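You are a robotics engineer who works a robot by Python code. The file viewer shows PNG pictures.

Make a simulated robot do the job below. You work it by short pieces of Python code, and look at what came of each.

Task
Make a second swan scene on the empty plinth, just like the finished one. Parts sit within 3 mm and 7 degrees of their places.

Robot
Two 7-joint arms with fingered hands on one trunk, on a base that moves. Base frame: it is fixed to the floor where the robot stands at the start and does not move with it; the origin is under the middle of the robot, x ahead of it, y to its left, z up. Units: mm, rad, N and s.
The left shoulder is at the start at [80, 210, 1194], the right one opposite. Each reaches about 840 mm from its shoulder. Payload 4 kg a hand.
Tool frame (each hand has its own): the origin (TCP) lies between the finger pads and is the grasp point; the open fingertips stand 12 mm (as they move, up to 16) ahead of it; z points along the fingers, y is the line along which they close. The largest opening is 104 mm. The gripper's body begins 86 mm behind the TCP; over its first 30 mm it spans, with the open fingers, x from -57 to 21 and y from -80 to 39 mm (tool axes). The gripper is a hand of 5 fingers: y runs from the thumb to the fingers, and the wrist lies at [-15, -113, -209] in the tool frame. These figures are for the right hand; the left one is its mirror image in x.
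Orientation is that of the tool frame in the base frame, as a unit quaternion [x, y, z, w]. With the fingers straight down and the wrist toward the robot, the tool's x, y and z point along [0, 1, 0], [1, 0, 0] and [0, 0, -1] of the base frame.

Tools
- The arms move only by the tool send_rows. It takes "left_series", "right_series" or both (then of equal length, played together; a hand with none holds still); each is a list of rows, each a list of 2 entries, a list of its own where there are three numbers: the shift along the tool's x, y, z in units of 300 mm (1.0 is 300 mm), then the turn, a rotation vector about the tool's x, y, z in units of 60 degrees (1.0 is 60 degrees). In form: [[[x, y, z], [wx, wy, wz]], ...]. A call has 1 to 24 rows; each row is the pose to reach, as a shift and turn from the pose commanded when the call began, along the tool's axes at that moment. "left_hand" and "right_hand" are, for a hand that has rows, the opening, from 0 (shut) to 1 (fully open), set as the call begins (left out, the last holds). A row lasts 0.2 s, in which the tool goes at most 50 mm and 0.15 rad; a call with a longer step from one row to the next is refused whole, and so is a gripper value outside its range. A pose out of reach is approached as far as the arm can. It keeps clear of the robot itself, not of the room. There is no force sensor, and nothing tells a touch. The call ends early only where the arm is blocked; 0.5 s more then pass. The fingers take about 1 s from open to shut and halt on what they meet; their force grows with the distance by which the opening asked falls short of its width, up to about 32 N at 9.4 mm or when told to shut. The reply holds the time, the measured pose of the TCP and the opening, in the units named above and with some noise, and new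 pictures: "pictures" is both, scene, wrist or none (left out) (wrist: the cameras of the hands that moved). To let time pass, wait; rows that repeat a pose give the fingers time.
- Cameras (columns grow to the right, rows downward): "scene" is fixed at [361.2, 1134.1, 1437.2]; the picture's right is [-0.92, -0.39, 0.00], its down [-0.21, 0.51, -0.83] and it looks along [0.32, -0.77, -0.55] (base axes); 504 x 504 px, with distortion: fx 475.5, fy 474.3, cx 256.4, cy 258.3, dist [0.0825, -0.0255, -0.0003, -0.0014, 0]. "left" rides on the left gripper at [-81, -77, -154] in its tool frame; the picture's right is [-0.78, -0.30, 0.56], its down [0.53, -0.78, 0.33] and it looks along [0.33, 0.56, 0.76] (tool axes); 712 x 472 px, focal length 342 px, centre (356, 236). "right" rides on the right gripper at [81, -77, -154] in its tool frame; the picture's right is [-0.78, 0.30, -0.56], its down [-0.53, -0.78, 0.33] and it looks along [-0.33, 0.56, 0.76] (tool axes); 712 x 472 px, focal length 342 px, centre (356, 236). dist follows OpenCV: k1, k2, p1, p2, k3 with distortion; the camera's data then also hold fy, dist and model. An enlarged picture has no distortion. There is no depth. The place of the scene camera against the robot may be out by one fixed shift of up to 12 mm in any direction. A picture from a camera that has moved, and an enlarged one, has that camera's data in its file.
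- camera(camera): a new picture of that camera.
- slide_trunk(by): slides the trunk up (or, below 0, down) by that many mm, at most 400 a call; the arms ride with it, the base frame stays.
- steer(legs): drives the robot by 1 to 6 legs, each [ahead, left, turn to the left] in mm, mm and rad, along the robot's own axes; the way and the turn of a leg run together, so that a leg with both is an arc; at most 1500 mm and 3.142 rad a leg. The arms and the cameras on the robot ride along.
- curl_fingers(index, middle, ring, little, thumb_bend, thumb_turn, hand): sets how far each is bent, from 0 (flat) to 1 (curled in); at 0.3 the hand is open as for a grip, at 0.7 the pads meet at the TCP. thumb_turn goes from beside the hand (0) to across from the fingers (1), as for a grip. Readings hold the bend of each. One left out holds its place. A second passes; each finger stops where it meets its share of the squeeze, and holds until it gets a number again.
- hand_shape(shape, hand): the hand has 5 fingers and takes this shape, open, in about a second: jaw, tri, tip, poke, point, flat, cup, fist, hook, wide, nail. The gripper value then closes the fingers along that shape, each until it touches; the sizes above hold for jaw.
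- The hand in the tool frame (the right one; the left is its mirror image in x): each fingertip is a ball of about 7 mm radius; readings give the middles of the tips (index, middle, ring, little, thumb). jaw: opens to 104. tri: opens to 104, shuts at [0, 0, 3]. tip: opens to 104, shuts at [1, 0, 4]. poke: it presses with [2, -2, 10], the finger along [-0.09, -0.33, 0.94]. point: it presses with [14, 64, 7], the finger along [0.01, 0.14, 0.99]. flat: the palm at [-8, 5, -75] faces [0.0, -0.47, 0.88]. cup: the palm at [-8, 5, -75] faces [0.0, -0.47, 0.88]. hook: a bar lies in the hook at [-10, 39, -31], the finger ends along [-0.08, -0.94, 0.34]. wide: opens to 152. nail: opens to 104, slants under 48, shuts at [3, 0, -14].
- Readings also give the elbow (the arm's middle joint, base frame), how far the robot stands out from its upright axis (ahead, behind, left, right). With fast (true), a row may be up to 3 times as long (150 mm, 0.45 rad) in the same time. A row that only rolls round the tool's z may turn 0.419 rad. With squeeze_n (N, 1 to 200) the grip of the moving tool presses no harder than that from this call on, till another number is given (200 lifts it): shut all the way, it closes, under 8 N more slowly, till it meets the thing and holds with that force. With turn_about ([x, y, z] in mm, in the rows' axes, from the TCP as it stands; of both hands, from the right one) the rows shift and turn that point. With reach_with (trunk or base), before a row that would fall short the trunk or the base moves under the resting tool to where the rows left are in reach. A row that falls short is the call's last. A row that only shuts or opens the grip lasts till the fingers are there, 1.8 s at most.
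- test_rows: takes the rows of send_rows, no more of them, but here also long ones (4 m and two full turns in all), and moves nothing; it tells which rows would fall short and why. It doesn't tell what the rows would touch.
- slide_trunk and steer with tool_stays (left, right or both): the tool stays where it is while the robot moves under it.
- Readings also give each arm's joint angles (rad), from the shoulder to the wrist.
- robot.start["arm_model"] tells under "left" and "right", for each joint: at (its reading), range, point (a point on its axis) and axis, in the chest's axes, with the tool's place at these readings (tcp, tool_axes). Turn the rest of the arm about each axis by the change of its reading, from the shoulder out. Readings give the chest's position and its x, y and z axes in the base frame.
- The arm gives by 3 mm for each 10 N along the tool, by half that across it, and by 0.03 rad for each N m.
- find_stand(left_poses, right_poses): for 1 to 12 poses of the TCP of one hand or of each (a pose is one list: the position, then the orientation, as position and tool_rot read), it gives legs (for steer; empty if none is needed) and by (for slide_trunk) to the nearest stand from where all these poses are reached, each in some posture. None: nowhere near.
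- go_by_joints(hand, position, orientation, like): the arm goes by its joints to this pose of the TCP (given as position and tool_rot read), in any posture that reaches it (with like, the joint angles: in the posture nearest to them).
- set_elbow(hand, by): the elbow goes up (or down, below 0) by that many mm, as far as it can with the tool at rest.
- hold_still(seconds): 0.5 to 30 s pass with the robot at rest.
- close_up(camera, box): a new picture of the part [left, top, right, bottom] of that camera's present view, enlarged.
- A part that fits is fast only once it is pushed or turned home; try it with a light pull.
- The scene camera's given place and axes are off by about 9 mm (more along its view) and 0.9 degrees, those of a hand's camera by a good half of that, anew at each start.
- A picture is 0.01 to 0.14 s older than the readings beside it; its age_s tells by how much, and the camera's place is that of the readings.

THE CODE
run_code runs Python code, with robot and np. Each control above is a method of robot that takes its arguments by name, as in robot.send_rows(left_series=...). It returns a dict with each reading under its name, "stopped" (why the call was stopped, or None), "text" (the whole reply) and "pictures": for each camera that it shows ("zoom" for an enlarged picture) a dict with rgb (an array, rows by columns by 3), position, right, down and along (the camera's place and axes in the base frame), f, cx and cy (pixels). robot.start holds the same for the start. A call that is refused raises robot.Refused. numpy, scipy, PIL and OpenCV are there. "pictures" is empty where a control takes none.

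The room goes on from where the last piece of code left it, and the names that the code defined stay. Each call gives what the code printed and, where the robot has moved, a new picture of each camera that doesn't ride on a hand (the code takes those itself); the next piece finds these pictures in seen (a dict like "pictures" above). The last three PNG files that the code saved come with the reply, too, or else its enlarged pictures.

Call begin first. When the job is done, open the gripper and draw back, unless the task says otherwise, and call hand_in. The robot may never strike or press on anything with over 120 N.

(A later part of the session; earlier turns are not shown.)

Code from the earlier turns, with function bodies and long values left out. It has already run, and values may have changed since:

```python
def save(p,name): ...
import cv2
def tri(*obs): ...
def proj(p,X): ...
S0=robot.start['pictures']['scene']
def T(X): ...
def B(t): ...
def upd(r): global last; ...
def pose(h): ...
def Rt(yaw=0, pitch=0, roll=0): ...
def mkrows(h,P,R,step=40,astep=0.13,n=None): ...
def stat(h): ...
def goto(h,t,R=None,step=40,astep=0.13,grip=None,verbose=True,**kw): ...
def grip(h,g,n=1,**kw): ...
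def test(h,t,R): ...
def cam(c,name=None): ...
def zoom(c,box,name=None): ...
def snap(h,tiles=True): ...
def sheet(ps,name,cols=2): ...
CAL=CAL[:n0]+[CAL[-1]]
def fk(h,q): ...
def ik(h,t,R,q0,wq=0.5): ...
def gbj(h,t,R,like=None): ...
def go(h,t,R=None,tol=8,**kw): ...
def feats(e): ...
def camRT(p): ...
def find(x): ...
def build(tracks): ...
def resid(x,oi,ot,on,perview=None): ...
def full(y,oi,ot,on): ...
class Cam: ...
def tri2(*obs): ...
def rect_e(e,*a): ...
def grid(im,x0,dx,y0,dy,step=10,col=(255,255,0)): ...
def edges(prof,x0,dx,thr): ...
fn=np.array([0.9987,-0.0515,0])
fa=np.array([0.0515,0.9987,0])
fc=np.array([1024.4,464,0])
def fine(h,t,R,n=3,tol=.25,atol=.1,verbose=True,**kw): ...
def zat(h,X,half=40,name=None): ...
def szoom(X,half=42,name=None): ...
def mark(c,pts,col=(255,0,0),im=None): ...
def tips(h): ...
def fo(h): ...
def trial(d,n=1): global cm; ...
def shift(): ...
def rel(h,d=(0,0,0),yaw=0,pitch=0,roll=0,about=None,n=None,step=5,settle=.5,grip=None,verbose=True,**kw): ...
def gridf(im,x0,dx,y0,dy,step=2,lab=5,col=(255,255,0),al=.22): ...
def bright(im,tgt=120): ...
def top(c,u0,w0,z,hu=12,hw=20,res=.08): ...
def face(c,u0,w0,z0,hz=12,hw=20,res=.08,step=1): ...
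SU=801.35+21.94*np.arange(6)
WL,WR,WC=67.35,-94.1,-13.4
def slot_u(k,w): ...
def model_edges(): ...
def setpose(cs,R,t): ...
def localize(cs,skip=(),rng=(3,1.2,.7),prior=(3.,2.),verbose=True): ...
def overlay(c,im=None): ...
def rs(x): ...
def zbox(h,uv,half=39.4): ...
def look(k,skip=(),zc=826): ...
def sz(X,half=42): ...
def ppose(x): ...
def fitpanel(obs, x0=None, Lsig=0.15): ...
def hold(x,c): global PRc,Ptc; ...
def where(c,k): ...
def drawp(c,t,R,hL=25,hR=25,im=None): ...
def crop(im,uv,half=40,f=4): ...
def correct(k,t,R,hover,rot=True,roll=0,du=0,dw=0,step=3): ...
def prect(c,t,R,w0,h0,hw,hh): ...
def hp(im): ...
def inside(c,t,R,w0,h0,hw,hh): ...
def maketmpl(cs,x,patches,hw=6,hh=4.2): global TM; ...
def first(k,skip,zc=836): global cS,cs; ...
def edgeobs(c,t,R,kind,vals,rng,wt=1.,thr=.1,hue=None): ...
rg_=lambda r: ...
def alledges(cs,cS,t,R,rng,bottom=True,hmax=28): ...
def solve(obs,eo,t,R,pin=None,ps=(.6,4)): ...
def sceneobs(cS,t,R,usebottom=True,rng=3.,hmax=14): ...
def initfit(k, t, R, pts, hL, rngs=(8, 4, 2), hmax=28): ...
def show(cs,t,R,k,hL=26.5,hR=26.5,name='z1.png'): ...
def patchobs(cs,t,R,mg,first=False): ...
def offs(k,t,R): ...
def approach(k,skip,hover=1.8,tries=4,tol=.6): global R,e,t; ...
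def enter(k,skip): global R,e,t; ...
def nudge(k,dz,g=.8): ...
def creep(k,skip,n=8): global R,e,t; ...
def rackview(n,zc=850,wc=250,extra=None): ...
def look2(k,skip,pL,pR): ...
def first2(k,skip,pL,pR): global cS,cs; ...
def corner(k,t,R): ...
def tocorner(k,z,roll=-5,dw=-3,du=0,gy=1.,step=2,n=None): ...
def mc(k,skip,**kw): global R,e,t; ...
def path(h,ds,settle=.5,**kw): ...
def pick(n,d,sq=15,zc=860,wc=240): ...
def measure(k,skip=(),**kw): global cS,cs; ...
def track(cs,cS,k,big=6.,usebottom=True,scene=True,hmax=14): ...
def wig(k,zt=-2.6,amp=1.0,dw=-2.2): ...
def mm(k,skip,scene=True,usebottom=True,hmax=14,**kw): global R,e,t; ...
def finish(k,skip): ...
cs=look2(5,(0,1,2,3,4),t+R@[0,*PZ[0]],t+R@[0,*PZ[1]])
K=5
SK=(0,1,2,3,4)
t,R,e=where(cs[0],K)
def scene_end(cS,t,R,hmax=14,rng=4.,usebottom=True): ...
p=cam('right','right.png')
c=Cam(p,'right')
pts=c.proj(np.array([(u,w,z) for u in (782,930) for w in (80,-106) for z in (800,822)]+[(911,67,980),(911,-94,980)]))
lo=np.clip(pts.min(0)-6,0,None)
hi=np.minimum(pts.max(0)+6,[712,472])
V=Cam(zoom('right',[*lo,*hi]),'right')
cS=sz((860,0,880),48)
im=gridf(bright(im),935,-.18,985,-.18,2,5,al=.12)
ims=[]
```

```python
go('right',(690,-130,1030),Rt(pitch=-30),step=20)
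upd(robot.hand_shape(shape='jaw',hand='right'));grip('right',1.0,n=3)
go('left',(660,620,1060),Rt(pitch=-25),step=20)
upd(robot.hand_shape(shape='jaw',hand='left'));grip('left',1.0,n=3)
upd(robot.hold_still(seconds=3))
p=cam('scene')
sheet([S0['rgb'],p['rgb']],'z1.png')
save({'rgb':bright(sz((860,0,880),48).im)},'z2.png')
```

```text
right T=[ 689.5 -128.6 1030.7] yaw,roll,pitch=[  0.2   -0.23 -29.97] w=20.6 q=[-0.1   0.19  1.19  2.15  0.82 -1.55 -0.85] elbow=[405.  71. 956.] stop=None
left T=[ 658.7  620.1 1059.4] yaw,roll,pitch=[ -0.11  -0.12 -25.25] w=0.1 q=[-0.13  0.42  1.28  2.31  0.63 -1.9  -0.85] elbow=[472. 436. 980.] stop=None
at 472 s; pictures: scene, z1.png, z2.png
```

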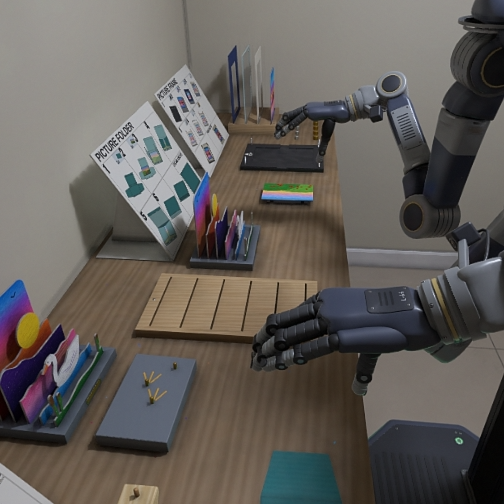

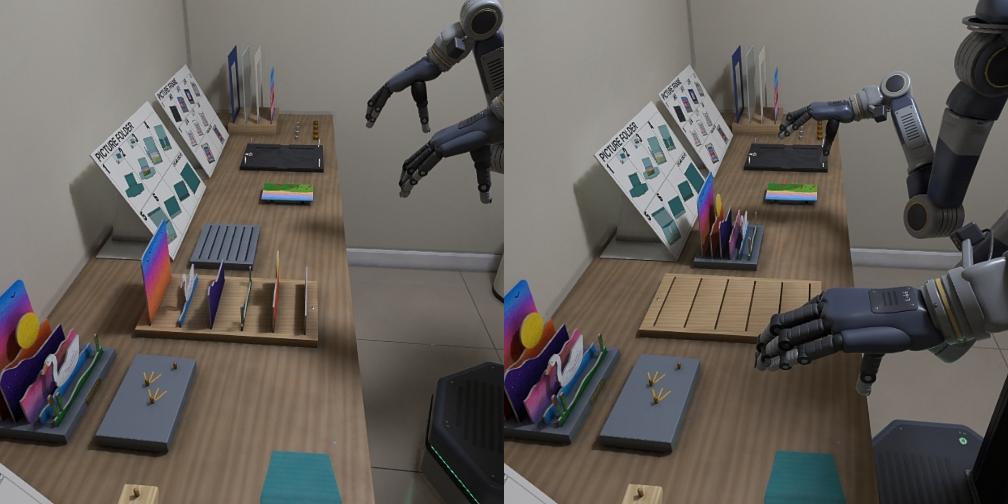

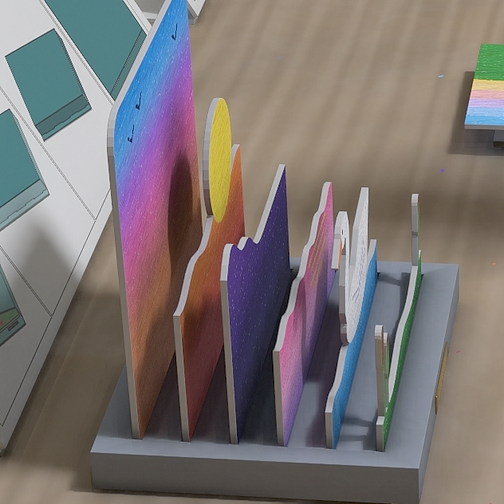

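Request:
hand_in()

```text
Handed in.
```

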